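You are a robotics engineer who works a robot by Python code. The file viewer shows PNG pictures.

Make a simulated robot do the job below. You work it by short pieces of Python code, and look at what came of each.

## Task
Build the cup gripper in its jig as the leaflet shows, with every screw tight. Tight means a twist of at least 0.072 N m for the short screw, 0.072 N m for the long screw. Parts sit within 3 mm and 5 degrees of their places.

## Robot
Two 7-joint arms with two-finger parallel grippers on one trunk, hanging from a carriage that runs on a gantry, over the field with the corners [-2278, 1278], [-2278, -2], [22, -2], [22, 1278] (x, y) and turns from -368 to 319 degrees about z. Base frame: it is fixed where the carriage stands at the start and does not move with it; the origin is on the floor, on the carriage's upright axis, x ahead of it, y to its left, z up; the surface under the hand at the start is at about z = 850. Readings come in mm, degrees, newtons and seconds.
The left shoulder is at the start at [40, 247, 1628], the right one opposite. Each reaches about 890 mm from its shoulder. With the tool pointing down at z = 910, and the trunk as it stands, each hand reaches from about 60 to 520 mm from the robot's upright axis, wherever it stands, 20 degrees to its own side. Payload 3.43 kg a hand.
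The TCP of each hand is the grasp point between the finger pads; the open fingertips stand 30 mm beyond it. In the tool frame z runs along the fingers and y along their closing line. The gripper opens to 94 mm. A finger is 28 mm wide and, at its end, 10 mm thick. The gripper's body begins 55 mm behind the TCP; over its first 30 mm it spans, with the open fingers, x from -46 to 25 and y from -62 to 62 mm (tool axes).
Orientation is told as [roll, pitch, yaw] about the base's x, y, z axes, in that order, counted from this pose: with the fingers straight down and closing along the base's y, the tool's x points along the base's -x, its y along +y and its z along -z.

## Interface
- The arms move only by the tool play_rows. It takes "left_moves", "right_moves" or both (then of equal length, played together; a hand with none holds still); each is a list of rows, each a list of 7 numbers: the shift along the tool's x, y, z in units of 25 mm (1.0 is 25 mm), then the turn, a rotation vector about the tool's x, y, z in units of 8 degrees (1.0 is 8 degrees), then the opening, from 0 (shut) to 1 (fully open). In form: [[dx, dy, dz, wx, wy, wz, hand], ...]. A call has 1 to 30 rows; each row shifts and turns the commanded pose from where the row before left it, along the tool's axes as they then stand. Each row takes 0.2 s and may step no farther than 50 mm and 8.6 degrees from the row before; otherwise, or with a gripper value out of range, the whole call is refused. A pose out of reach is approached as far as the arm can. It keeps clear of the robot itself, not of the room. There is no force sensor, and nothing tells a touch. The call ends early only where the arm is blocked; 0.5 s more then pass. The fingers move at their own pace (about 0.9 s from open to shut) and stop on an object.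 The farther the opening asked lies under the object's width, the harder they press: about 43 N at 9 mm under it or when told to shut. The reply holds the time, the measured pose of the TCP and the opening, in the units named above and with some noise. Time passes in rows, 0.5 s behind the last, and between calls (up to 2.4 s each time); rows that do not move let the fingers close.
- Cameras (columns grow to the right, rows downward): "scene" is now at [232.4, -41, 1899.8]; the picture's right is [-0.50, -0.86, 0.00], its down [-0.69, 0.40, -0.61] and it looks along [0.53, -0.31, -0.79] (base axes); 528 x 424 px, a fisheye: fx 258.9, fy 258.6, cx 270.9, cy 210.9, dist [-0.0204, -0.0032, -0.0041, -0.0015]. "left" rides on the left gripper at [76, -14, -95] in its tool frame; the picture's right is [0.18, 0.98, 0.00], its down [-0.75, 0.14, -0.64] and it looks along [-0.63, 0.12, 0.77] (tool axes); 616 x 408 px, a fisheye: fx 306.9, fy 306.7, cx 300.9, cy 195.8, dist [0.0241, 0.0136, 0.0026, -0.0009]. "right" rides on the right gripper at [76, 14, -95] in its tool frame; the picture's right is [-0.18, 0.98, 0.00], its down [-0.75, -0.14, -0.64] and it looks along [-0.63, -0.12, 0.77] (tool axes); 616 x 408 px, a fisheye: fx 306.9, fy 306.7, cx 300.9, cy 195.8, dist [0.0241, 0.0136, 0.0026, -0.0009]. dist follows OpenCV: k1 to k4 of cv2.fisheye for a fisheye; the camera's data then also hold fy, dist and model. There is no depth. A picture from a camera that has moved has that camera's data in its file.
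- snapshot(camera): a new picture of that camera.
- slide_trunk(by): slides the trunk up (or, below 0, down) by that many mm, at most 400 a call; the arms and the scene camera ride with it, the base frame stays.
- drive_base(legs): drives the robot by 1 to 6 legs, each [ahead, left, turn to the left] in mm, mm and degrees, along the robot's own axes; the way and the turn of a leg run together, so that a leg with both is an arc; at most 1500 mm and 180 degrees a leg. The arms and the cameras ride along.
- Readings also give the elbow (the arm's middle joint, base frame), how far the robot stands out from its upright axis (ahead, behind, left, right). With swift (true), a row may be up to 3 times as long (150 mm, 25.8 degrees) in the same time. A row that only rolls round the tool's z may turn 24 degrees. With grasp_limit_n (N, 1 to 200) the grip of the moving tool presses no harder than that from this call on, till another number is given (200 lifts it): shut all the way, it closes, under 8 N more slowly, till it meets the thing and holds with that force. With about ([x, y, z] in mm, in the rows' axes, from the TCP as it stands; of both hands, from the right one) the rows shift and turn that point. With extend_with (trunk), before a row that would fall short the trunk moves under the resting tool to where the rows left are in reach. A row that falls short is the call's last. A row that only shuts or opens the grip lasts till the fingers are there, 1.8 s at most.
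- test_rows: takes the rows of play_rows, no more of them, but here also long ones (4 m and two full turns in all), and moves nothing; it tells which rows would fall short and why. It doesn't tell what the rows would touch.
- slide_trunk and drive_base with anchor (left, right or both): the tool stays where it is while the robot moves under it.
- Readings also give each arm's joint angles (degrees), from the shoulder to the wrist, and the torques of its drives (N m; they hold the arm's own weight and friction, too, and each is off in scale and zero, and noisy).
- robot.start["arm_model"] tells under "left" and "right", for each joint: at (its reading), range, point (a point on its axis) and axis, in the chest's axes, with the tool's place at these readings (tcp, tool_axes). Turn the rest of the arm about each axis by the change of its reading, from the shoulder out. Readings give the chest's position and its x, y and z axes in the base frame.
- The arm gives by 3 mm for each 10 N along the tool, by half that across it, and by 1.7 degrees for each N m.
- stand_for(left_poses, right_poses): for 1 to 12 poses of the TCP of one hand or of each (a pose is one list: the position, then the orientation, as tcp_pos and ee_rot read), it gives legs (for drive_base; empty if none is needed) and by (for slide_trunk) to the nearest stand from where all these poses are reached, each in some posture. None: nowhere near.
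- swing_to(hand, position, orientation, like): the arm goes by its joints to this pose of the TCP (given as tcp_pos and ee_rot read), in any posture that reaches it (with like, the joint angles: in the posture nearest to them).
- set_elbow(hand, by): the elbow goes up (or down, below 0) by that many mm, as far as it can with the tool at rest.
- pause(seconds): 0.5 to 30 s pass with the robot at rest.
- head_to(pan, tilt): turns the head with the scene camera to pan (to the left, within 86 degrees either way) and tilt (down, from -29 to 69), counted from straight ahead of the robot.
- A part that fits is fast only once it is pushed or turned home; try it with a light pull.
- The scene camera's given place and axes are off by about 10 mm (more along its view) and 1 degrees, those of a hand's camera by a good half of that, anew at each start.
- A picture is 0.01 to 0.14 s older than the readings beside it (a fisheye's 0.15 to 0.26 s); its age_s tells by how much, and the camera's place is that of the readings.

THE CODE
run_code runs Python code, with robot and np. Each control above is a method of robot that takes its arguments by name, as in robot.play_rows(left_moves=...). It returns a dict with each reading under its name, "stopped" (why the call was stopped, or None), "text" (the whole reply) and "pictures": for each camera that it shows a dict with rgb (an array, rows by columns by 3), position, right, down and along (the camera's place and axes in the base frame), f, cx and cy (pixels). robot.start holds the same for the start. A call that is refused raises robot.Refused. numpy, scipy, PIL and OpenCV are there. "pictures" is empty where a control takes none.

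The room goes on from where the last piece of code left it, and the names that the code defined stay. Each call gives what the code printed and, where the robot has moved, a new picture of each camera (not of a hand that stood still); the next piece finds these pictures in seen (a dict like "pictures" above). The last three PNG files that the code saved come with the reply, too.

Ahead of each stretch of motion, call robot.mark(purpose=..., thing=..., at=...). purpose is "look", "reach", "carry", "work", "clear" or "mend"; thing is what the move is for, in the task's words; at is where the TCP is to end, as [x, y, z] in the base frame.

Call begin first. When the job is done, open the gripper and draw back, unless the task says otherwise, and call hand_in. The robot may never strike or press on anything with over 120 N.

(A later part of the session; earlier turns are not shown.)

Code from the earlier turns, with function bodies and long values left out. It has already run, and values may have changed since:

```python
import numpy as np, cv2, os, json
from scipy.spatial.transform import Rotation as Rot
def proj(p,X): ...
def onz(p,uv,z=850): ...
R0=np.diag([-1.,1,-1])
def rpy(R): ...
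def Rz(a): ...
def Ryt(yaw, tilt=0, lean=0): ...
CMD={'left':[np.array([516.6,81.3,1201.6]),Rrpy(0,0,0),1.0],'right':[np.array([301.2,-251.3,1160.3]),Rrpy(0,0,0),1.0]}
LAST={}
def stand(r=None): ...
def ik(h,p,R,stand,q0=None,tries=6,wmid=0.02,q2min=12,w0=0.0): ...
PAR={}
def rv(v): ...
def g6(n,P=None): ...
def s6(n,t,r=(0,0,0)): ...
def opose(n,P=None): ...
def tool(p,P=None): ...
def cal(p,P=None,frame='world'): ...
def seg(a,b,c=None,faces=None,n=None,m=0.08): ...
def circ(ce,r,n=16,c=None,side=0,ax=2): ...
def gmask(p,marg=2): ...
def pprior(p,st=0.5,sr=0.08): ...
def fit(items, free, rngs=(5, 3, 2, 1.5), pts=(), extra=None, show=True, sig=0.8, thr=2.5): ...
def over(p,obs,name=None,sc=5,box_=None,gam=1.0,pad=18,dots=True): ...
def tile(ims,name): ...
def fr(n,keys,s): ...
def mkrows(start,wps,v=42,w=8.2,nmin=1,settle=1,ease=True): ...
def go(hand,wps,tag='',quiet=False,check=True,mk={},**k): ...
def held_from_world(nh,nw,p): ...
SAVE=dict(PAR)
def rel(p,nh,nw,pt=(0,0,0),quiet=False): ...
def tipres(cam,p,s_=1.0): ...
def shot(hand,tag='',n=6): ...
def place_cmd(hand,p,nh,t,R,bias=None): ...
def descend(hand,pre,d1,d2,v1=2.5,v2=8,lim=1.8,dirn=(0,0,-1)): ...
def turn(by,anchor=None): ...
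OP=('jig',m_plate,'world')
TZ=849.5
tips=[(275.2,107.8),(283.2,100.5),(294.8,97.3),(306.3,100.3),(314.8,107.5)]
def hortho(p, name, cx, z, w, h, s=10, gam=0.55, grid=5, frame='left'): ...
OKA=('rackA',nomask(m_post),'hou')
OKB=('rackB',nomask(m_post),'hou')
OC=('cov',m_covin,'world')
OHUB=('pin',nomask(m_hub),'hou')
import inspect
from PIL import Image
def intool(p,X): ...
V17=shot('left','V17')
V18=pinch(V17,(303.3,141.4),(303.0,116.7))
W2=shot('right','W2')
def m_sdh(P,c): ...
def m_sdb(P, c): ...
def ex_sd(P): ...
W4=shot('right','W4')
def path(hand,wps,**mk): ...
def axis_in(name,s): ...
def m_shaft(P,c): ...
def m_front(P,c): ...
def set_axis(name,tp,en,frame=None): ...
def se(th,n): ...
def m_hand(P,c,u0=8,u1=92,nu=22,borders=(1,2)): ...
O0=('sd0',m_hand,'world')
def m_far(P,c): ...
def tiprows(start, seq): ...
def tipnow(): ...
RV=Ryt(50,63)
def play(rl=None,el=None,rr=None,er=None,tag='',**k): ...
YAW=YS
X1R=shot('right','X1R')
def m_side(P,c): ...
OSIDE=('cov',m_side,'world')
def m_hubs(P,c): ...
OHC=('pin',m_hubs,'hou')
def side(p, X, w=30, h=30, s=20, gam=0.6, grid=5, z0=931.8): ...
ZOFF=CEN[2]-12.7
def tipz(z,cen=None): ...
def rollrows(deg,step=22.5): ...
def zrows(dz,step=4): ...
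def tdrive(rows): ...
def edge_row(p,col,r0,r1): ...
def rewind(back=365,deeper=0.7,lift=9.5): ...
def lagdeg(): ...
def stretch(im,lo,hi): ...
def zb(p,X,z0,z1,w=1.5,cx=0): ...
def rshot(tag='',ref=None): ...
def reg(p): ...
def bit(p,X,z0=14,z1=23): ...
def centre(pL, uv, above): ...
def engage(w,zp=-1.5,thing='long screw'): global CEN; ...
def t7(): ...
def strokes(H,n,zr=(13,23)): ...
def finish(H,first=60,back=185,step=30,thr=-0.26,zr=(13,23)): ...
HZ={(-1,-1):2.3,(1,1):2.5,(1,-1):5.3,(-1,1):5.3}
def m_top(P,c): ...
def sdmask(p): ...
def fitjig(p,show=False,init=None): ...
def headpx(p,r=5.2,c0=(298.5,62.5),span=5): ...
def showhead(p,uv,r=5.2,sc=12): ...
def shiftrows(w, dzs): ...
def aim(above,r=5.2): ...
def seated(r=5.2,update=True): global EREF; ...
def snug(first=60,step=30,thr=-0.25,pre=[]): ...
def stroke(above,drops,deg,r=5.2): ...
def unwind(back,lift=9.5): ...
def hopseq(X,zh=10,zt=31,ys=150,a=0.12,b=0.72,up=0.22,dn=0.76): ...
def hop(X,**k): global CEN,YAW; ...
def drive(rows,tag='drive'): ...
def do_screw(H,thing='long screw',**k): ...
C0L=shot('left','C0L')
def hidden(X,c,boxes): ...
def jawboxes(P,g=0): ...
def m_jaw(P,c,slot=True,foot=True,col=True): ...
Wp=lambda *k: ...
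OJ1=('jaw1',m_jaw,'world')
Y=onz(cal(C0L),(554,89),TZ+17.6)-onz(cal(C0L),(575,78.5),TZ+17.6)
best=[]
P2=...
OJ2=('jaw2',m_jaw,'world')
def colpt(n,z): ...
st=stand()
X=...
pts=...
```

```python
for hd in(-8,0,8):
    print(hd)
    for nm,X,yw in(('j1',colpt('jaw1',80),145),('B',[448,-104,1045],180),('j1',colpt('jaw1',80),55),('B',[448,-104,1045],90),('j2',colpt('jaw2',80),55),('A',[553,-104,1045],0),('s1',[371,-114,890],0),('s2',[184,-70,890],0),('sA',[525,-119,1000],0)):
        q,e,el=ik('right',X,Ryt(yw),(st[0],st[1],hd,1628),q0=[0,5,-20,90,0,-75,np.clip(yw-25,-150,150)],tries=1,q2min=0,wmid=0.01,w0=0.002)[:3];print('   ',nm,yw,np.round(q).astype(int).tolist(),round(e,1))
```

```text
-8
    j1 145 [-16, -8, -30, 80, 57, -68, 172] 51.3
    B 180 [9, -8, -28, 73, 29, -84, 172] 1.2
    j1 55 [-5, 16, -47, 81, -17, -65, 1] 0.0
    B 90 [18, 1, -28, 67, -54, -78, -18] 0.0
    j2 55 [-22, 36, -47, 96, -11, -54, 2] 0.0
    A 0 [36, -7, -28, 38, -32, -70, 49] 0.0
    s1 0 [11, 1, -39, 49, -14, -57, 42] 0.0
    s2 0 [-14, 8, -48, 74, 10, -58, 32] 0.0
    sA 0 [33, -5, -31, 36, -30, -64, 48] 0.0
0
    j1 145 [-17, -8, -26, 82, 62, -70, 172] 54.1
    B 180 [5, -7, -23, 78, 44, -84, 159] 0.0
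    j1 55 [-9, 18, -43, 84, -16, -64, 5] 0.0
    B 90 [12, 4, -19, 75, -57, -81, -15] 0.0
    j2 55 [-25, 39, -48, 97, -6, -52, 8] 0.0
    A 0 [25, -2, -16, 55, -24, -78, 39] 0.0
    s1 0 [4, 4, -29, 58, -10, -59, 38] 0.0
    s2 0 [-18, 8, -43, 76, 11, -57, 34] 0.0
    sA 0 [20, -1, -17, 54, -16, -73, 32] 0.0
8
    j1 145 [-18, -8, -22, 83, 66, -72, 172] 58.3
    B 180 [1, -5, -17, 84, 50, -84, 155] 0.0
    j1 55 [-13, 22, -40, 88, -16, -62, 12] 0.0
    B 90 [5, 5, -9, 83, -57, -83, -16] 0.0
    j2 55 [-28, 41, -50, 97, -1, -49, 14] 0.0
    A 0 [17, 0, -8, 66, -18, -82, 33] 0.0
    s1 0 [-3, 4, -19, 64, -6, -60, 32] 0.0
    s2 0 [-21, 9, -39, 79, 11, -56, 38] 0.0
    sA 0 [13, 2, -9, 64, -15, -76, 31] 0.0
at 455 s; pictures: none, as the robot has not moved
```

```python
for nm,X,yw in(('j1',colpt('jaw1',80),145),('B',[448,-104,1045],180)):
    q,e,el=ik('right',X,Ryt(yw),(st[0],st[1],0,1628),q0=[0,5,-20,90,-20,-75,-110],tries=1,q2min=0,wmid=0.01,w0=0.002)[:3];print('   ',nm,yw,np.round(q).astype(int).tolist(),round(e,1))
print(stand())
# the pose of the right hand that the turn will bring over the first jaw
TRN=25.3;o=np.array([stand()[0],stand()[1],0]);tgt=colpt('jaw1',84)+[0,0,95];pre=o+Rz(-TRN)@(tgt-o);Rpre=Ryt(145-TRN);print(pre)
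P0=tipnow();z0=P0[2]-ZOFF
seq=[(P0+[0,0,3],Ryt(YAW+2)),(P0+[0,0,10],Ryt(YAW+2)),(P0+[0,2,20],Ryt(YAW+8)),(P0+[0,8,29],Ryt(YAW+16)),(P0+[0,18,35],Ryt(YAW+24))]+[(P0+[0,18+8*k,36],Ryt(YAW+24+8*k)) for k in range(1,10)]
rl,el=tiprows(CMD['left'],seq)
m_=Rot.from_matrix(RV.T@Rpre).as_rotvec(degrees=True)
rr,er=mkrows(CMD['right'],[([365,-215,1035],RV@rv(m_*0.3),.5),(pre,Rpre,.5)])
n=max(len(rl),len(rr));rl+=[[0,0,0,0,0,0,0]]*(n-len(rl));rr+=[[0,0,0,0,0,0,.5]]*(n-len(rr));print(n,robot.test_rows(left_moves=rl,right_moves=rr)['text'][:300])
for p,R in path('right',[([365,-215,1035],RV@rv(m_*0.3),.5),(pre,Rpre,.5)])[::2]: print(p.round(),(p+R@[100,14,-95]).round())
```

```text
j1 145 [-11, 17, -41, 85, -12, -65, -91] 0.0
    B 180 [12, 4, -19, 75, -56, -81, -106] 0.0
(21.4, 1.7, -25.227350434636005, 1627.8)
[ 179.77888133 -195.04957978 1028.5       ]
14 every row is in reach
[ 418. -196. 1004.] [ 328. -293.  963.]
[ 383. -209. 1025.] [ 312. -327. 1007.]
[ 341. -212. 1034.] [ 294. -343. 1043.]
[ 294. -207. 1033.] [ 273. -340. 1069.]
[ 247. -202. 1031.] [ 252. -326. 1094.]
[ 200. -197. 1029.] [ 228. -302. 1116.]
[ 180. -195. 1028.] [ 217. -289. 1123.]
at 455 s; pictures: scene
```

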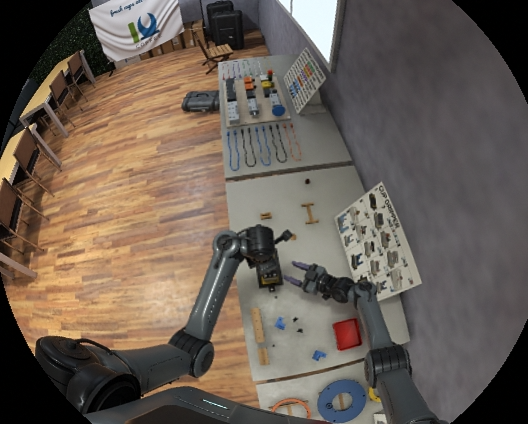

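```python
seq=[(P0+[0,0,3],Ryt(YAW+2)),(P0+[0,0,10],Ryt(YAW+2)),(P0+[0,1,20],Ryt(YAW+8)),(P0+[0,4,29],Ryt(YAW+16)),(P0+[0,8,34],Ryt(YAW+24)),(P0+[0,10,36],Ryt(YAW+28))]
rl,el=tiprows(CMD['left'],seq);rl+=[[0,0,0,0,0,0,0]]*(len(rr)-len(rl))
t=robot.test_rows(left_moves=rl,right_moves=rr)['text'];assert t=='every row is in reach',t
robot.mark(purpose='reach',thing='jaw',at=[float(x) for x in colpt('jaw1',82)])
play(rl,el,rr,er,'j0');YAW+=28
J0=shot('right','J0')
turn(TRN);YAW+=TRN
J1=shot('right','J1')
print(CMD['right'][0],rpy(CMD['right'][1]))
over(J1,[OJ1,OJ2,OC],'a.png',sc=2,gam=.7,box_=(0,0,616,408))
over(J0,[OJ1,OJ2,OC],'b.png',sc=2,gam=.7,box_=(0,0,616,408))
```

```text
left t 458.7 pos [446.5, -74.7, 1151.9] rot [-0.2, 0.0, 132.9] gap 30.2 | off [ 0.6 -1.7  2.7] [ 0.1 -0.1 -0.1] q [2, -11, -3, 99, -45, -106, -155] chest 1628.0
   tau [10.87, -4.94, -2.94, 8.45, 0.17, 0.08, -0.01]
right t 458.7 pos [179.6, -194.1, 1029.9] rot [0.0, -0.1, 119.4] gap 47.4 | off [-0.2  0.9  1.4] [ 0.1  0.  -0.3] q [5, 28, -52, 101, -68, -68, -24] chest 1628.0
stand [2.100e+01 1.100e+00 1.000e-01 1.628e+03] None None
[ 248.5 -107.4 1030.8] [ 0.000e+00 -1.000e-01  1.448e+02]
at 460 s; pictures: scene, right, left, a.png, b.png
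```

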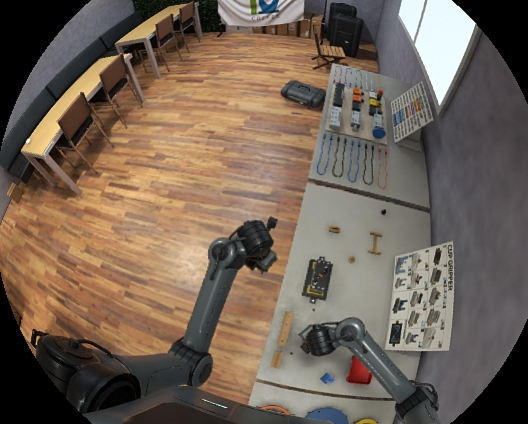

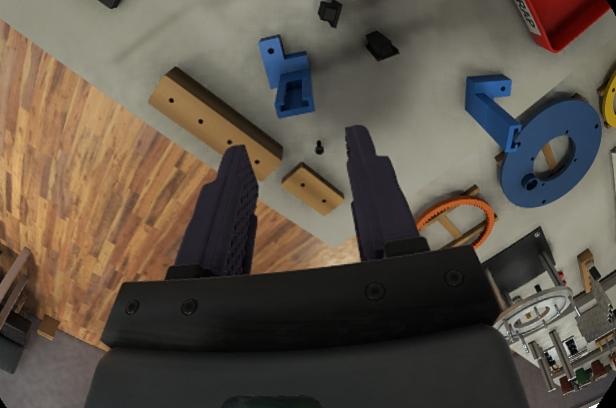

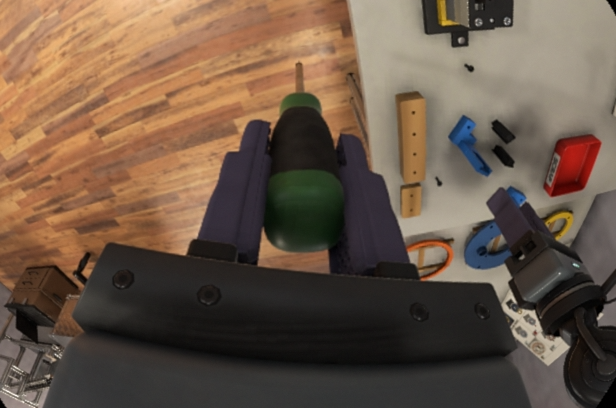

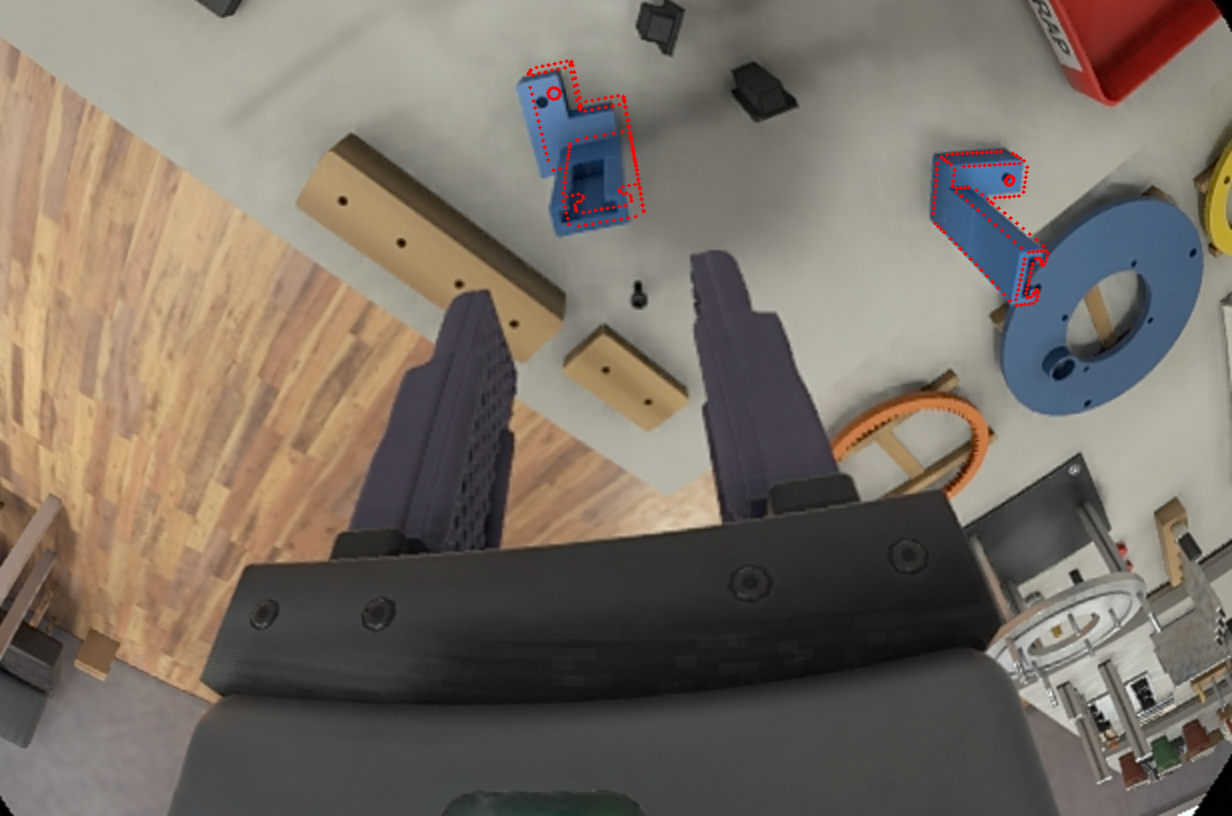

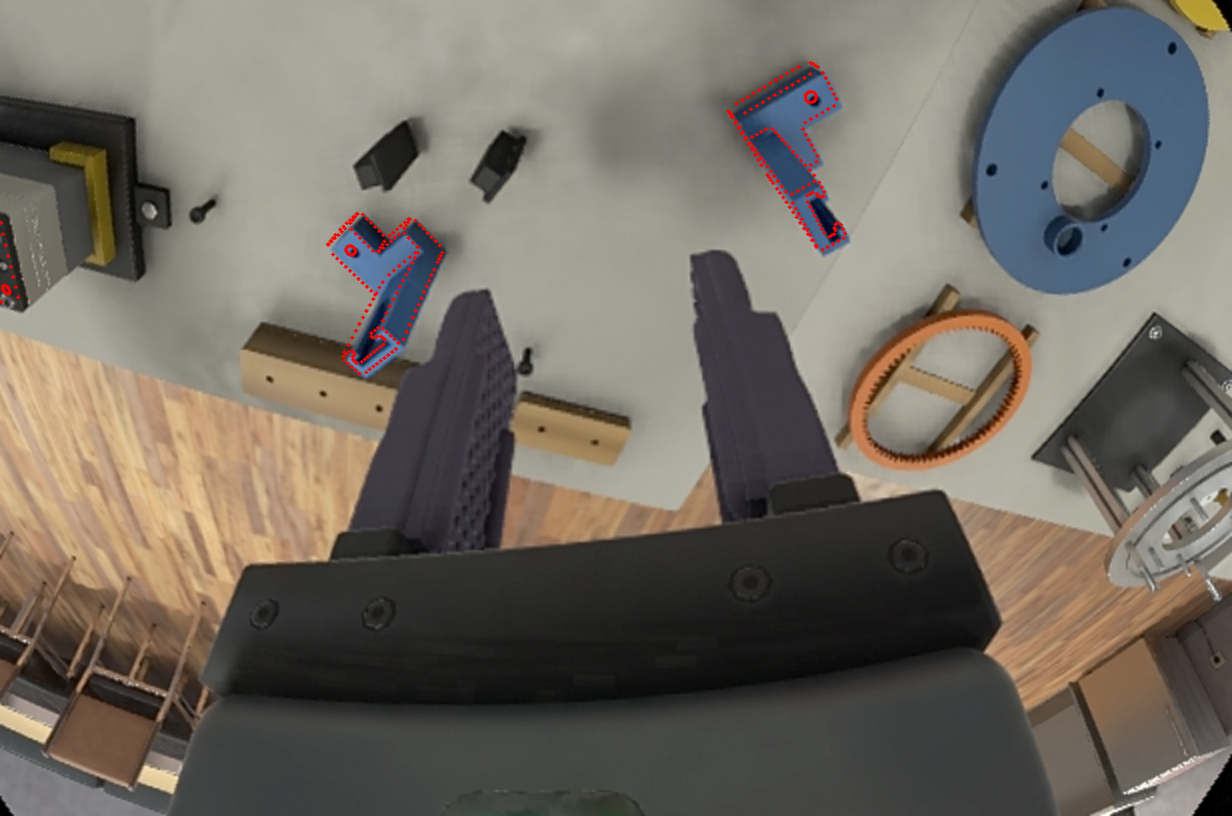

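```python
J1b=shot('right','J1b')
print(np.abs(J1b['rgb'].astype(int)-J1['rgb']).mean(),J1b.get('age_s'),J1b['position'],J1['position'])
tile([over(J1b,[OJ1],sc=6,gam=.7,pad=10),over(J1b,[OJ2],sc=6,gam=.7,pad=10),over(J0,[OJ1],sc=6,gam=.7,pad=10)],'a.png')
```

```text
0.7298205266955267 0.214 [ 303.6 -160.7 1123.7] [ 303.6 -160.7 1123.7]
at 460 s; pictures: a.png
```

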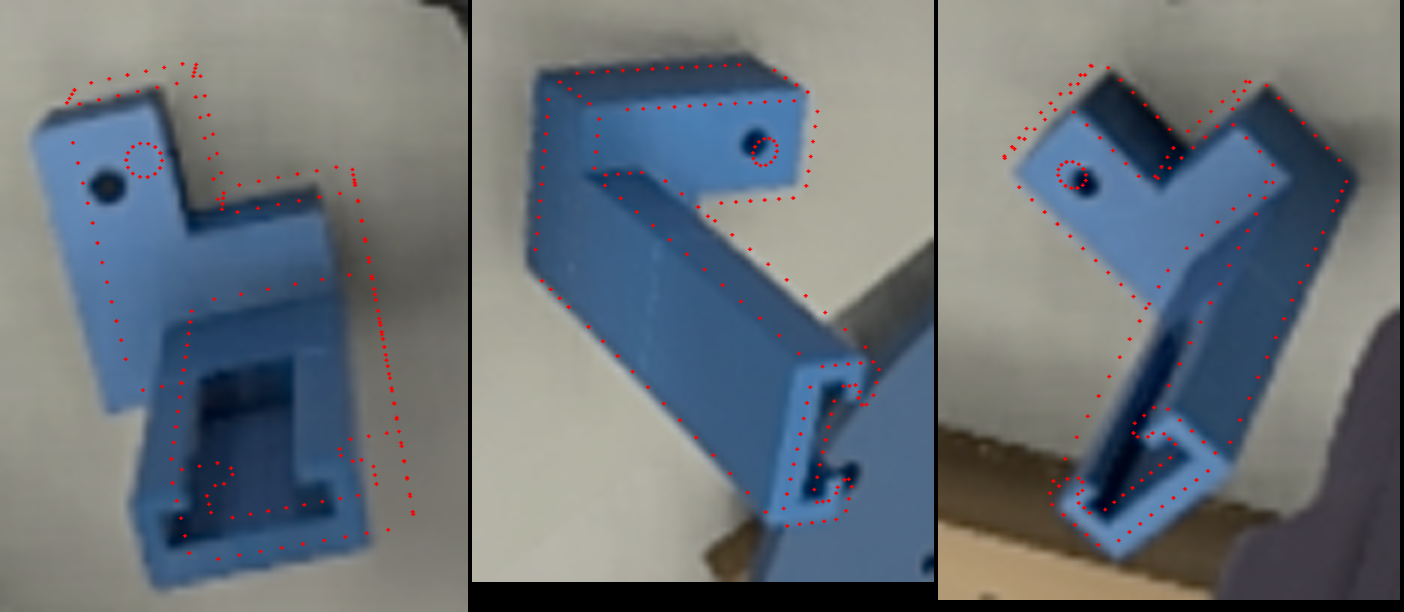

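```python
RJ=Ryt(145.05);tg=colpt('jaw1',84)+[0,0,42]-RJ@[1.5,0,0]
go('right',[(tg,RJ,.48,25)],'j2',mk=dict(settle=2))
J2=shot('right','J2')
tile([over(J2,[OJ1],sc=6,gam=.7,pad=14),over(J2,[OJ2],sc=6,gam=.7,pad=14)],'a.png')
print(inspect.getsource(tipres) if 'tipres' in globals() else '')
```

```text
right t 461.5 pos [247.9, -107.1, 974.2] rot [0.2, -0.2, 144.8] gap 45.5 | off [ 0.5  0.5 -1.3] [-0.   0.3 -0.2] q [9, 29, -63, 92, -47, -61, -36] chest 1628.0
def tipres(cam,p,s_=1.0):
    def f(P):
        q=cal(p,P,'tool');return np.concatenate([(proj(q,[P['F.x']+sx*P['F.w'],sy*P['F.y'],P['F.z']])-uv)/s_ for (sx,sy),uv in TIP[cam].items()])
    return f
at 462 s; pictures: scene, right, a.png
```

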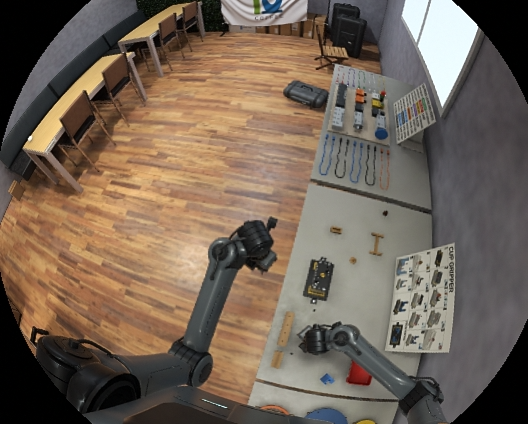

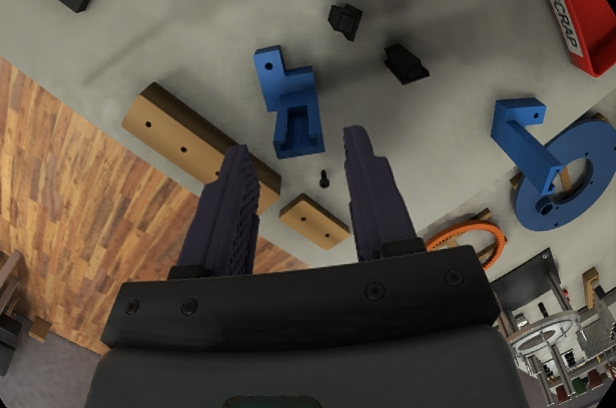

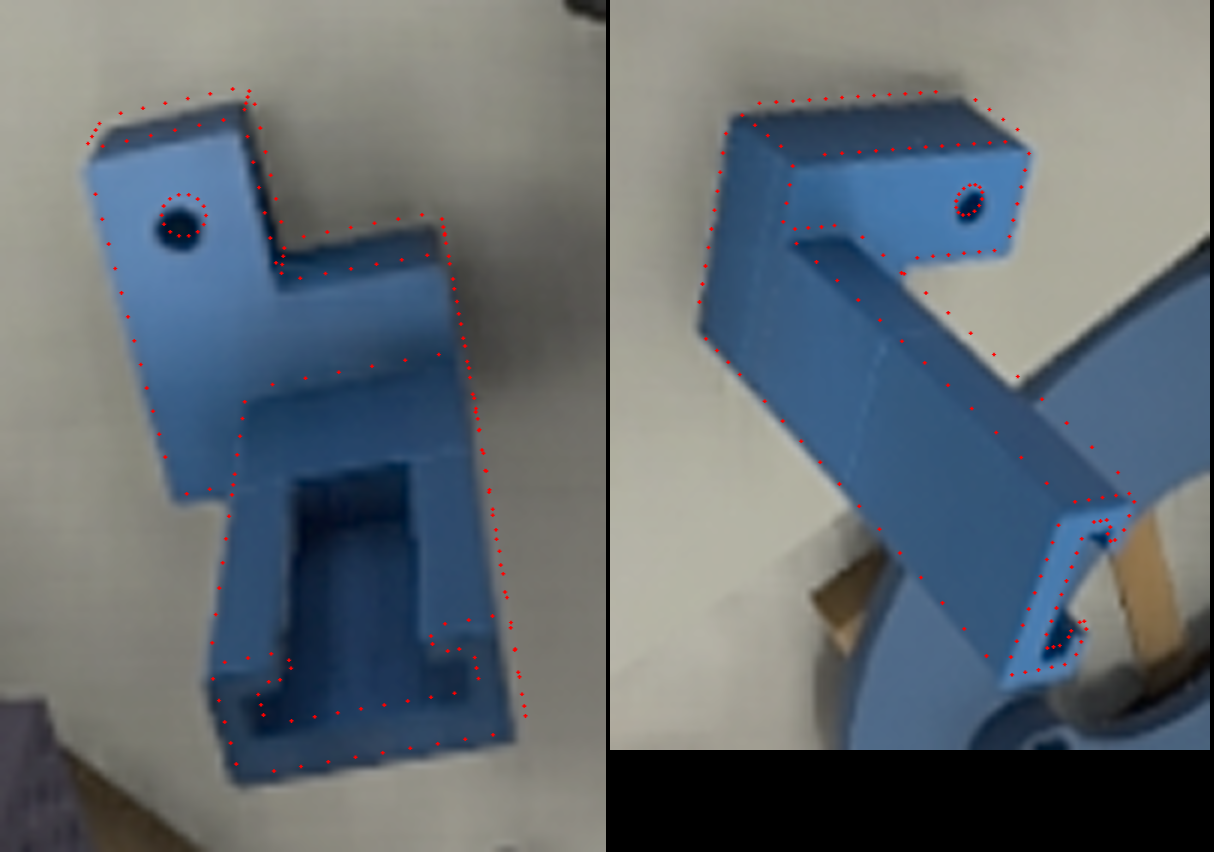

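```python
qt=cal(J2,frame='tool');FT={(sx,sy):proj(qt,[PAR['F.x']+sx*PAR['F.w'],sy*PAR['F.y'],PAR['F.z']]) for sx,sy in((1,1),(1,-1),(-1,1),(-1,-1))}
print(FT, type(tips), type(SAVE), tips if not callable(tips) else '')
RC0=g6('right')
def ftres(P):
    q=cal(J2,P,'tool');return np.concatenate([(proj(q,[P['F.x']+sx*P['F.w'],sy*P['F.y'],P['F.z']])-uv)/0.7 for (sx,sy),uv in FT.items()])
for p in(J0,J2): fit([(p,[OJ1,OJ2])],pprior(p,3,.4),rngs=(5,3,2,1.5))
W4['T'];OSIDE2=('cov',lambda P,c:m_side(P,c)+[seg((-60,-24,-37.3),(-60,24,-37.3),n=10)],'world')
for p in(W2,W4):
    s6(p['id'],(0,0,-2));
tile([over(p,[OSIDE2,OP],sc=4,gam=.7,pad=14) for p in(W2,W4)],'a.png')
```

```text
{(1, 1): array([393.31800183, 117.3841442 ]), (1, -1): array([199.86411372, 149.85840721]), (-1, 1): array([393.9991205 , 164.68322377]), (-1, -1): array([217.7483438 , 191.47050873])} <class 'list'> <class 'dict'> [(275.2, 107.8), (283.2, 100.5), (294.8, 97.3), (306.3, 100.3), (314.8, 107.5)]
p199:jaw1 n166 0.17; p199:jaw2 n169 0.15;
  p199 1.04 -1.15 -0.57 0.09 -0.40 -0.01
p202:jaw1 n176 0.20; p202:jaw2 n164 0.18;
  p202 0.26 -1.70 -0.09 0.18 -0.28 -0.18
at 462 s; pictures: a.png
```

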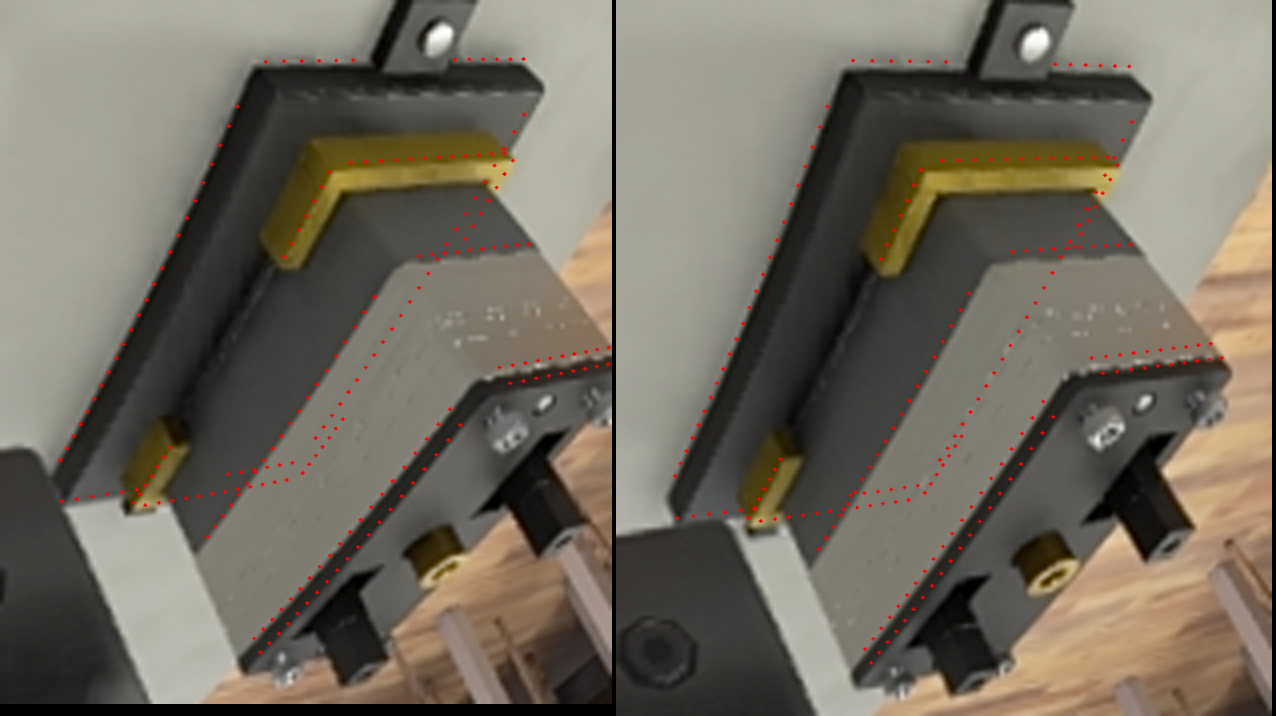

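```python
RP_=[J0,J2,W2,W4,X1R]
for p in(W2,W4): fit([(p,[OSIDE2])],pprior(p,2,.3),rngs=(3,2,1.5))
def exR(P):
    r=[ftres(P)]
    for p in RP_:
        t,a=g6(p['id'],P);r+=[(t-g6('armR',P)[0])/0.9,a/0.18]
    return np.concatenate(r)
free={**{'right.'+k:(0.,4.) for k in'xyz'},**{'right.'+k:(0.,.7) for k in'abc'},**{'armR.'+k:(0.,2.) for k in'xyz'},'right.f':(0.,.2)}
for p in RP_: free.update(pprior(p,10,2))
s6('armR',(0,0,0))
fit([(J0,[OJ1,OJ2]),(J2,[OJ1,OJ2]),(W2,[OSIDE2,O0]),(W4,[OSIDE2]),(X1R,[OSIDE,OHC])],free,rngs=(2,1.5,1.5),extra=exR)
print(RC0,ftres(PAR).round(1))
print('column top in tool',intool(J2,colpt('jaw1',84.1)), Rot.from_matrix((tool(J2)[1]@R0).T@opose('jaw1')[1]).as_rotvec(degrees=True))
```

```text
p116:cov n67 0.12;
  p116 -1.11 0.57 -2.19 -0.20 0.04 0.10
p120:cov n47 0.12;
  p120 0.63 -1.28 -1.64 -0.15 0.07 -0.07
p199:jaw1 n166 0.17; p199:jaw2 n169 0.17; p202:jaw1 n176 0.21; p202:jaw2 n164 0.18; p116:cov n67 0.14; p116:sd0 n69 0.51; p120:cov n47 0.11; p130:cov n80 0.16; p130:pin n10 0.17; extra n38 0.42;
  right x=2.67(0.42) y=0.52(0.39) z=-2.80(0.52) a=0.31(0.13) b=0.14(0.12) c=-0.02(0.09) f=-0.10(0.18)
  armR x=0.06(0.48) y=-1.06(0.48) z=-2.21(0.54)
  p199 0.85 -0.61 -1.57 0.06 -0.12 -0.01
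  p202 -0.03 -1.12 -1.05 -0.03 0.00 -0.15
  p116 -0.66 -0.66 -2.35 0.04 -0.05 0.21
  p120 0.71 -1.32 -1.98 0.04 -0.01 -0.11
  p130 -0.58 -1.81 -4.56 -0.19 -0.05 0.02
(array([ 2.44502607, -0.31471707, -2.07138394]), array([0.27193362, 0.40773423, 0.17166631])) [-0.7  0.7  1.1 -0.2 -0.6  0.4  0.8 -0.6]
column top in tool [1.26591433e+00 2.34211495e-02 3.98063399e+01] [-0.25362678  0.14135901  0.40448952]
at 462 s; pictures: none, as the robot has not moved
```

```python
c=CMD['right'][0];RJ=Ryt(145.3)
go('right',[(c+[0,0,-26],RJ,.42,18),(c+[0,0,-38],RJ,.42,8)],'j3',mk=dict(settle=0))
go('right',[(None,None,0)],mk=dict(settle=1),check=False)
J3=shot('right','J3');s6(J3['id'],g6(J2['id'])[0])
fit([(J3,[OJ2])],pprior(J3,1.5,.15),rngs=(3,2,1.5))
held_from_world('jawH','jaw1',J3);print(g6('jawH'))
OJH=('jawH',m_jaw,'right')
fit([(J3,[OJH])],{**fr('jawH','xy',1),'jawH.z':.3,**fr('jawH','abc',.7)},rngs=(3,2,1.5))
over(J3,[OJH],'a.png',sc=6,gam=.6,pad=14)
```

```text
right t 462.7 pos [248.5, -106.9, 936.3] rot [0.1, 0.0, 145.4] gap 39.6 | off [ 1.1  0.7 -1.2] [-0.1  0.1  0.1] q [11, 27, -69, 84, -38, -56, -42] chest 1628.0
right t 463.7 pos [248.5, -106.9, 936.4] rot [0.1, 0.0, 145.4] gap 25.5 | off [ 1.1  0.7 -1.1] [-0.1  0.1  0.1] q [11, 27, -69, 84, -38, -56, -42] chest 1628.0
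p203:jaw2 n164 0.16;
  p203 -0.43 -1.24 -0.54 0.04 0.02 -0.02
(array([-30.0187761 , -14.50820123, -86.17702399]), array([-0.09076681,  0.01462432, -0.3272422 ]))
p203:jawH n131 0.18;
  jawH x=-29.56(0.13) y=-15.35(0.10) z=-86.26(0.25) a=-0.14(0.19) b=0.02(0.23) c=-0.17(0.28)
at 464 s; pictures: scene, right, a.png
```

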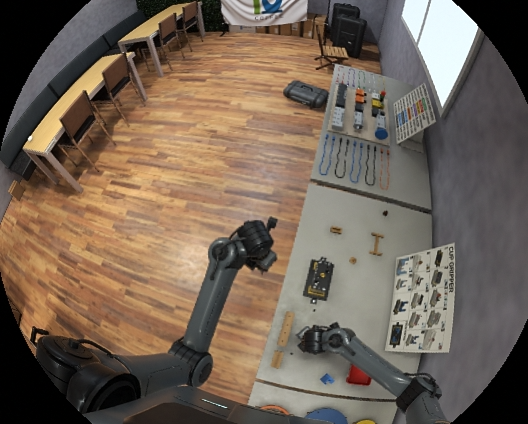

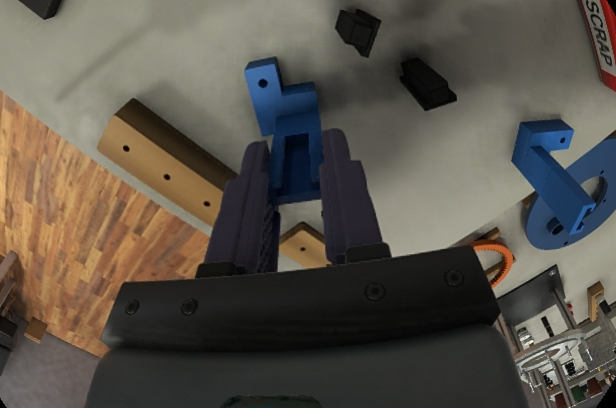

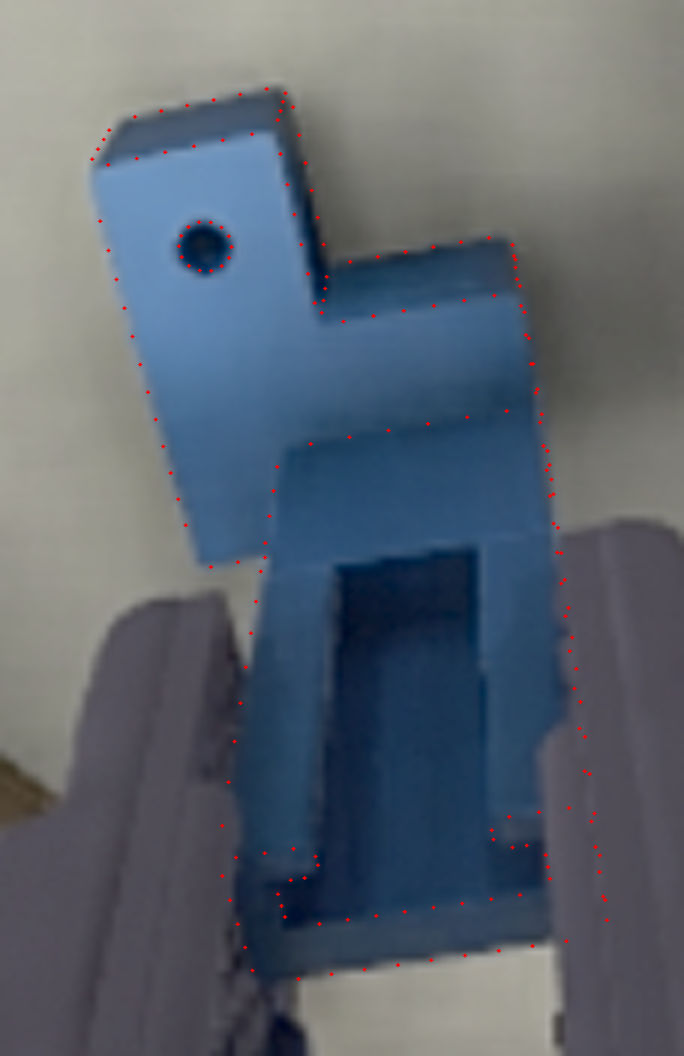

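```python
def post(n): t,R=opose('hou');return t+R@g6(n)[0]
PB=post('rackB');print(PB,post('rackA'))
tg,RB=place_cmd('right',J3,'jawH',PB+[-15,0,15],Rz(180.1));print(tg,rpy(RB))
robot.mark(purpose='carry',thing='jaw',at=[447.,-104.,1027.])
c=CMD['right'][0];m_=Rot.from_matrix(RJ.T@RB).as_rotvec(degrees=True)
go('right',[(c+[0,0,25],RJ,0,15),(c+[25,1,85],RJ@rv(m_*.2),0),(tg+[-50,0,6],RJ@rv(m_*.85),0),(tg,RB,0,30)],'j4',mk=dict(settle=2))
J4=shot('right','J4');s6(J4['id'],g6('armR')[0])
HZ={k:2.3 for k in HZ}
over(J4,[OJH,OC,OKA,OKB,OHUB],'a.png',sc=6,gam=.5,box_=(190,0,400,170))
```

```text
[476.53468524 -88.89104426 953.08154449] [ 525.9560954  -119.81931933  953.10485895]
[ 432.17763368 -104.9258275  1056.18660376] [ 4.94011062e-02 -6.07356816e-03 -1.79803167e+02]
right t 466.4 pos [432.6, -105.5, 1057.0] rot [0.0, 0.1, -179.7] gap 25.5 | off [ 0.4 -0.6  0.8] [ 0.  -0.1  0.1] q [37, 21, -65, 76, -74, -46, -53] chest 1628.3
at 466 s; pictures: scene, right, a.png
```

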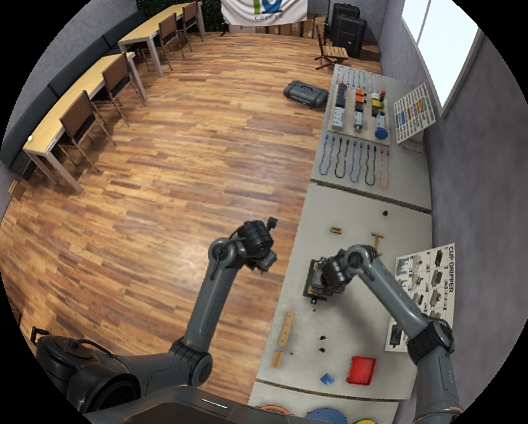

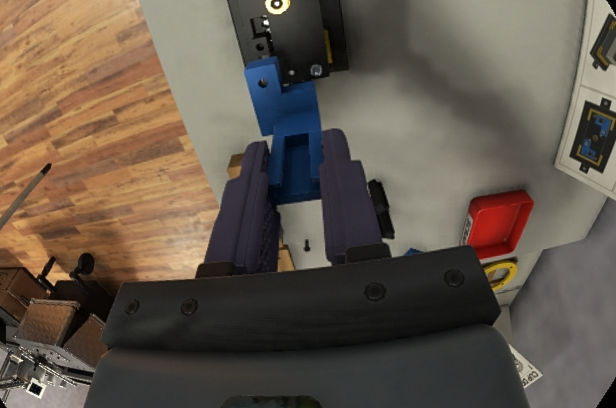

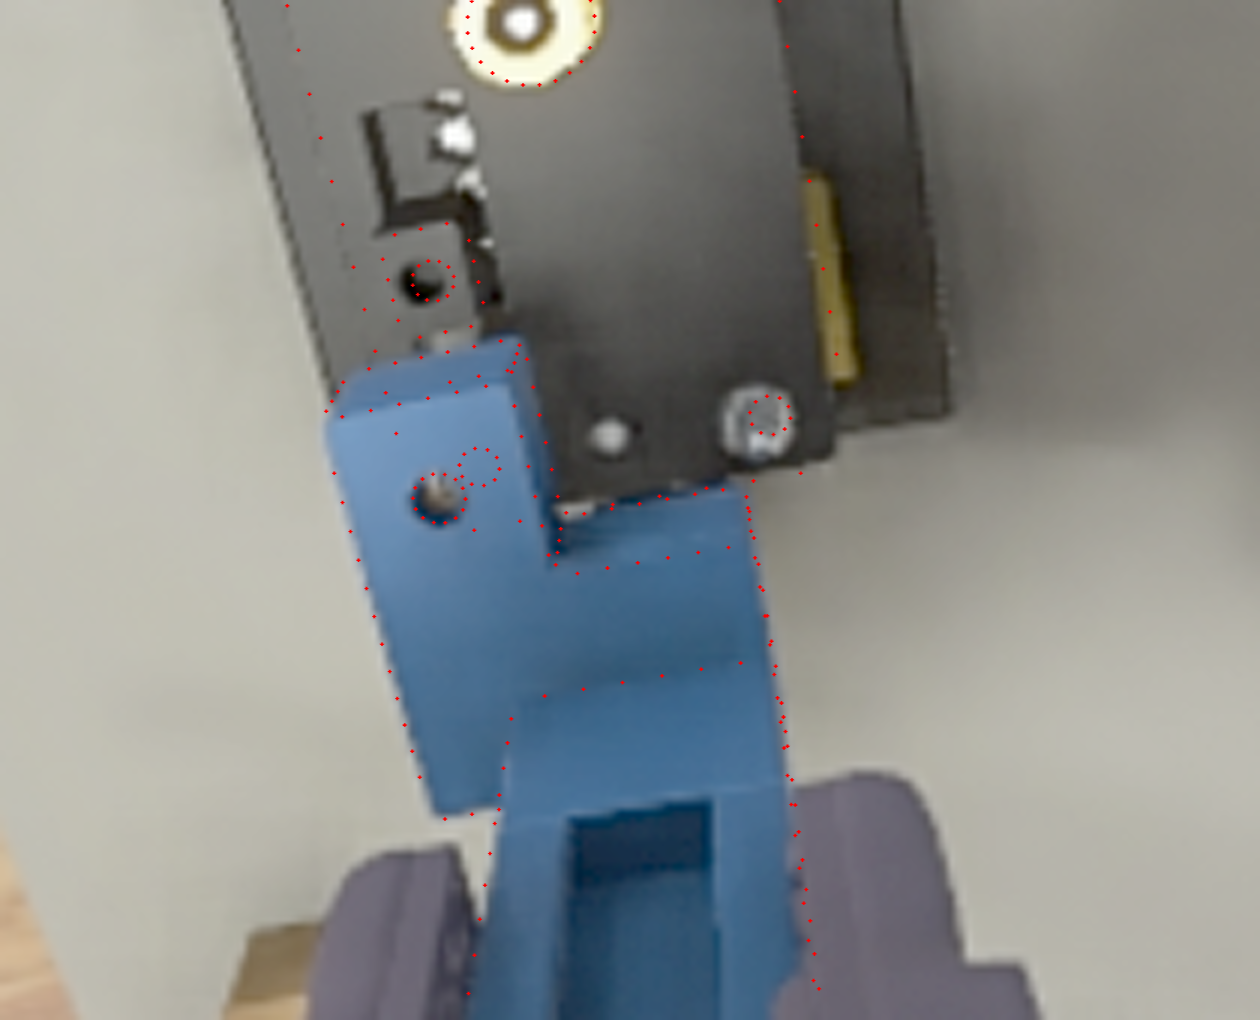

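```python
def jawmask(p,name='jawH',frame='right',marg=2):
    if 'mask' not in p: p['mask']=gmask(p)
    q=cal(p,frame='tool' if frame==p['cam'] else 'world');t,R=opose(name)
    if frame==p['cam']: t,R=R0@t,R0@R
    m=np.zeros_like(p['mask'])
    for lo,hi in jawboxes(PAR):
        X=np.array([[x,y,z] for x in np.linspace(lo[0],hi[0],3) for y in np.linspace(lo[1],hi[1],3) for z in np.linspace(lo[2],hi[2],4)])@R.T+t
        cv2.fillConvexPoly(m,cv2.convexHull(np.round(proj(q,X)).astype(np.int32)),1)
    p['mask']=np.maximum(p['mask'],cv2.dilate(m,np.ones((2*marg+1,2*marg+1),np.uint8)))
def m_top2(P,c):
    E=[circ((52*sx,18*sy,2.2),4.75,14) for sx in(-1,1) for sy in(-1,1)]+[circ((52*s,0,0),2.2,8) for s in(-1,1)]+[circ((0,0,10.0),7.0,18)]
    E+=[seg((-57,27*s,0),(57,27*s,0),n=24) for s in(-1,1)]+[seg((60*s,-24,0),(60*s,24,0),n=12) for s in(-1,1)]
    E+=[seg((s*P['C.x0'],-s*P['C.y1'],0),(s*P['C.x0'],-s*P['C.y0'],0),n=4,m=.2) for s in(-1,1)]
    return E
OT2=('cov',m_top2,'world')
fit([(J4,[OJH])],{**fr('jawH','xy',.5),'jawH.z':.1,**fr('jawH','abc',.3)},rngs=(2,1.5));jawmask(J4)
fit([(J4,[OT2])],{**pprior(J4,2,.2),J4['id']+'.z':(-2.,.7)},rngs=(3,2,1.5))
def m_posth(P,c): return [circ((0,0,0),P['K.hr'],14)]
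OPB=('rackB',m_posth,'hou');OPA=('rackA',m_posth,'hou')
fit([(J4,[OPB])],{'rackB.x':2,'rackB.y':1},rngs=(3,2,1.5))
over(J4,[OJH,OT2,OKB],'a.png',sc=8,gam=.5,box_=(220,0,360,110))
Image.fromarray(hortho(J4,'rackB',(0,0),0,30,24,25,gam=.7,frame='hou')).save('b.png')
rel(J4,'jawH','cov')
```

```text
p204:jawH n122 0.20;
  jawH x=-29.54(0.12) y=-15.33(0.09) z=-86.27(0.10) a=-0.11(0.16) b=0.05(0.17) c=-0.17(0.21)
p204:cov n48 0.34;
  p204 -0.52 -1.87 -1.99 -0.03 0.02 -0.01
p204:rackB n14 0.39;
  rackB x=-24.56(0.28) y=15.38(0.26)
held point in cov [-39.15  13.08  36.74] rot [ 1.7000e-01 -3.0000e-02 -1.7999e+02]
at 466 s; pictures: a.png, b.png
```

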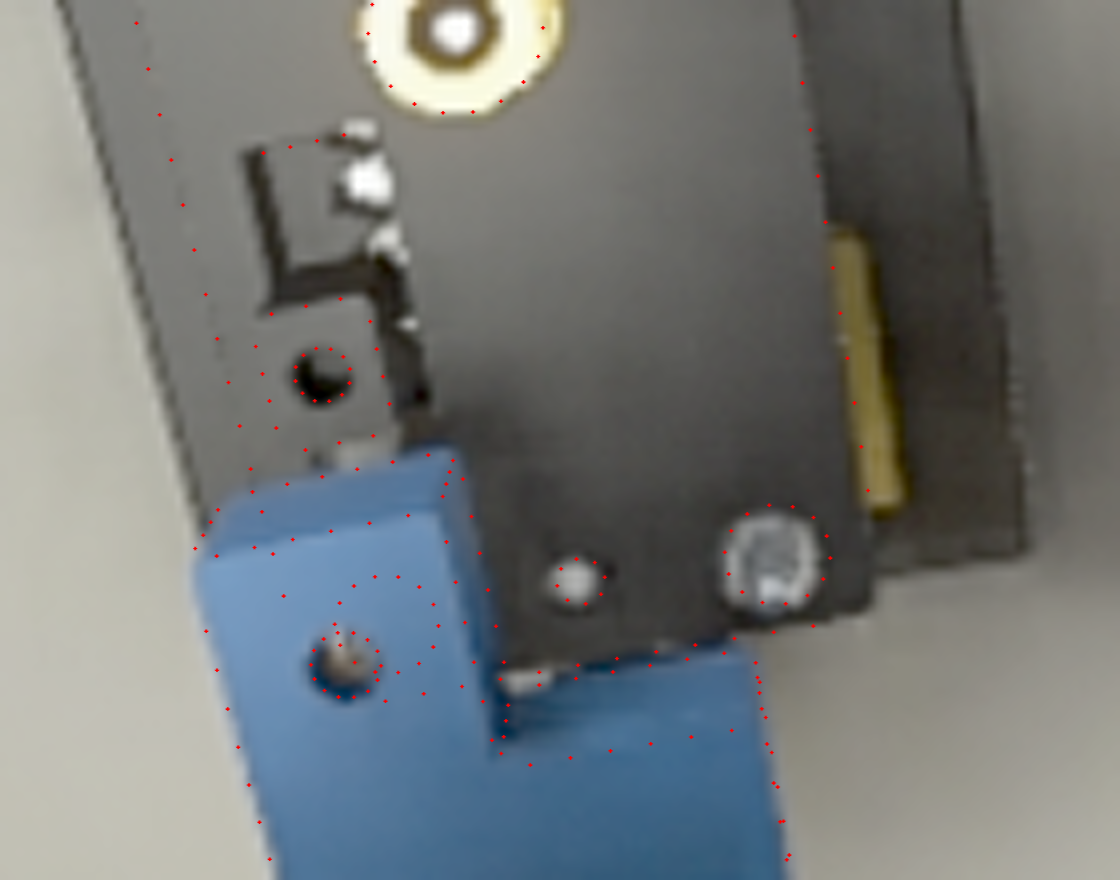

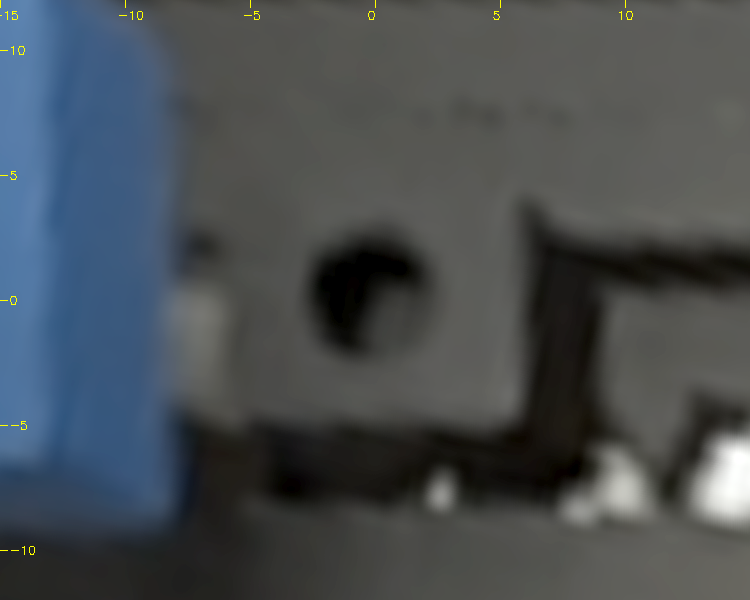

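```python
PB=post('rackB')
tg,RB=place_cmd('right',J4,'jawH',PB+[0,0,3.2],Rz(180.16))
go('right',[(tg+[-2,0,4],RB,0,12),(tg,RB,0,5)],'j5',mk=dict(settle=2))
def jawcheck(prev,tag,n='rackB',zs=.5):
    p=shot('right',tag);s6(p['id'],g6(prev['id'])[0])
    fit([(p,[OJH])],{**fr('jawH','xy',.3),'jawH.z':.05,**fr('jawH','abc',.2)},rngs=(2,1.5),show=False);jawmask(p)
    t=g6(p['id'])[0];fit([(p,[OT2])],{**pprior(p,2,.12),p['id']+'.z':(t[2],zs)},rngs=(3,2,1.5))
    d,e=rel(p,'jawH','hou',quiet=True);d=d-g6(n)[0];print('jaw hole - post',d.round(2),'rot',e.round(2));return p,d
J5,d=jawcheck(J4,'J5')
over(J5,[OJH,OT2,OKB],'a.png',sc=8,gam=.5,box_=(220,0,360,125))
```

```text
right t 467.5 pos [447.7, -102.1, 1042.5] rot [0.1, 0.1, -179.7] gap 25.5 | off [ 0.6  0.8 -1.5] [-0.1 -0.2  0. ] q [38, 19, -66, 71, -71, -45, -58] chest 1628.3
p205:cov n52 0.30;
  p205 -1.03 -3.16 -2.01 -0.02 0.02 0.01
jaw hole - post [-0.41 -0.49  0.94] rot [-2.6e-01  1.0e-01  1.8e+02]
at 468 s; pictures: scene, right, a.png
```

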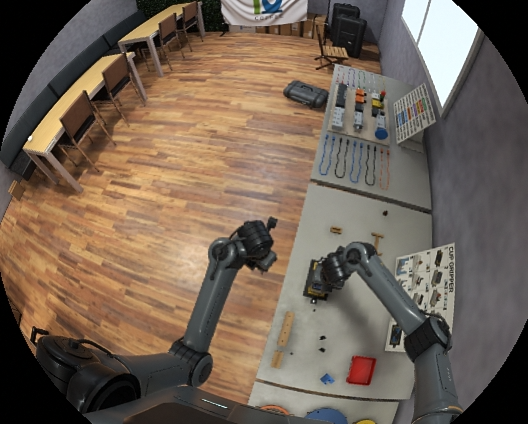

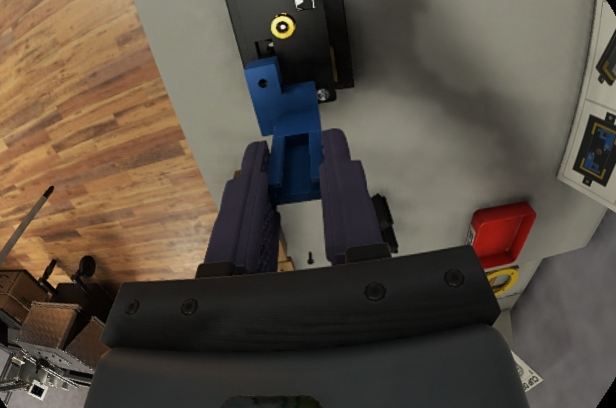

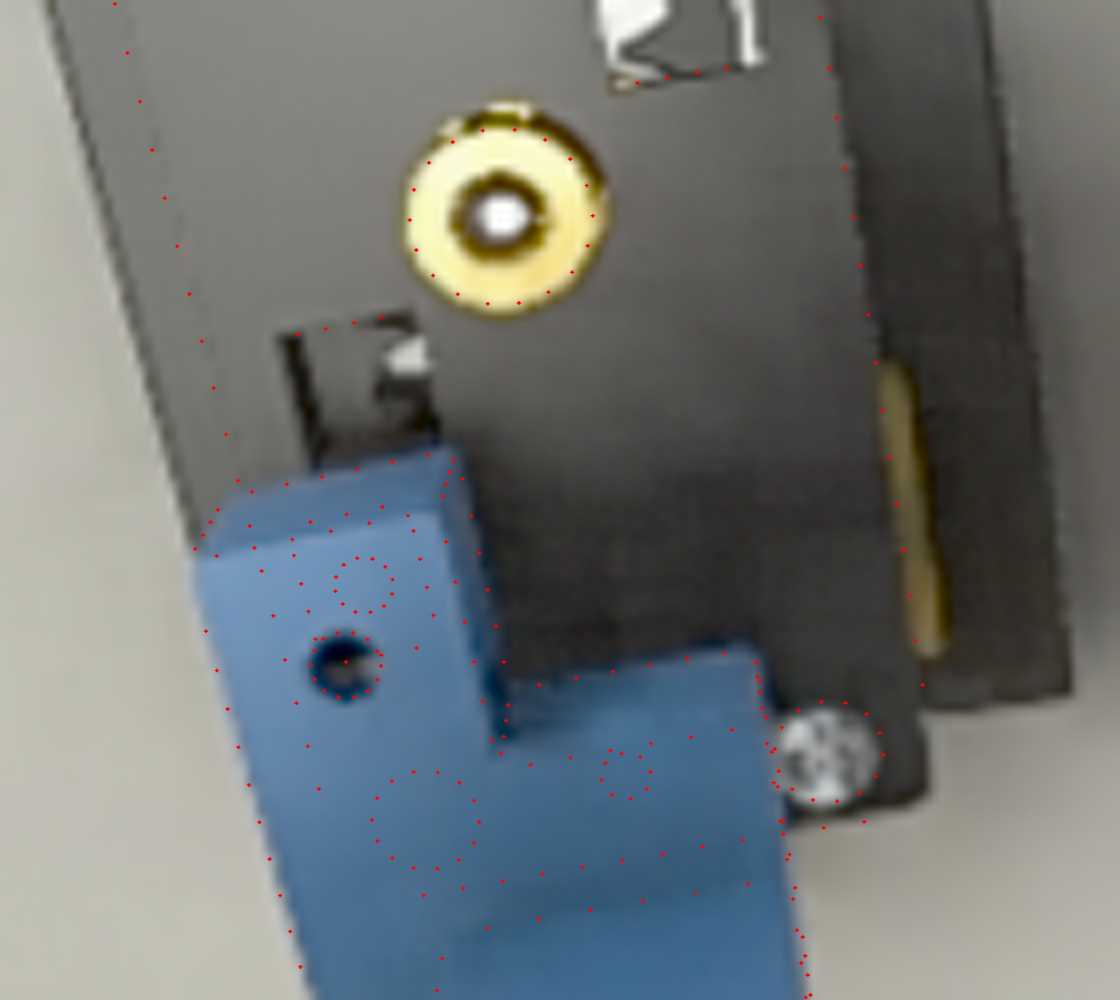

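```python
print(LAST['right_joint torques'])
ok=descend('right',[0.4,0.4,0],5,0,v1=2)
J6,d=jawcheck(J5,'J6')
over(J6,[OJH,OT2],'a.png',sc=8,gam=.5,box_=(220,0,360,125))
```

```text
[17.21, 0.07, 6.45, 5.2, 0.04, -0.09, 0.06]
right t 468.5 pos [447.9, -102.2, 1040.8] rot [0.0, 0.2, -179.7] gap 25.5 | off [0.4 0.3 1.8] [ 0.  -0.3  0. ] q [38, 19, -66, 70, -70, -45, -59] chest 1628.4
  tau [15.23, 0.38, 5.0, 3.96, 0.27, 0.04, 0.08]
RESISTS 3.3
p206:cov n53 0.37;
  p206 -0.63 -2.64 -2.14 -0.01 0.01 0.00
jaw hole - post [ 0.72  0.13 -0.78] rot [ 4.800e-01 -2.000e-02 -1.799e+02]
at 469 s; pictures: scene, a.png
```

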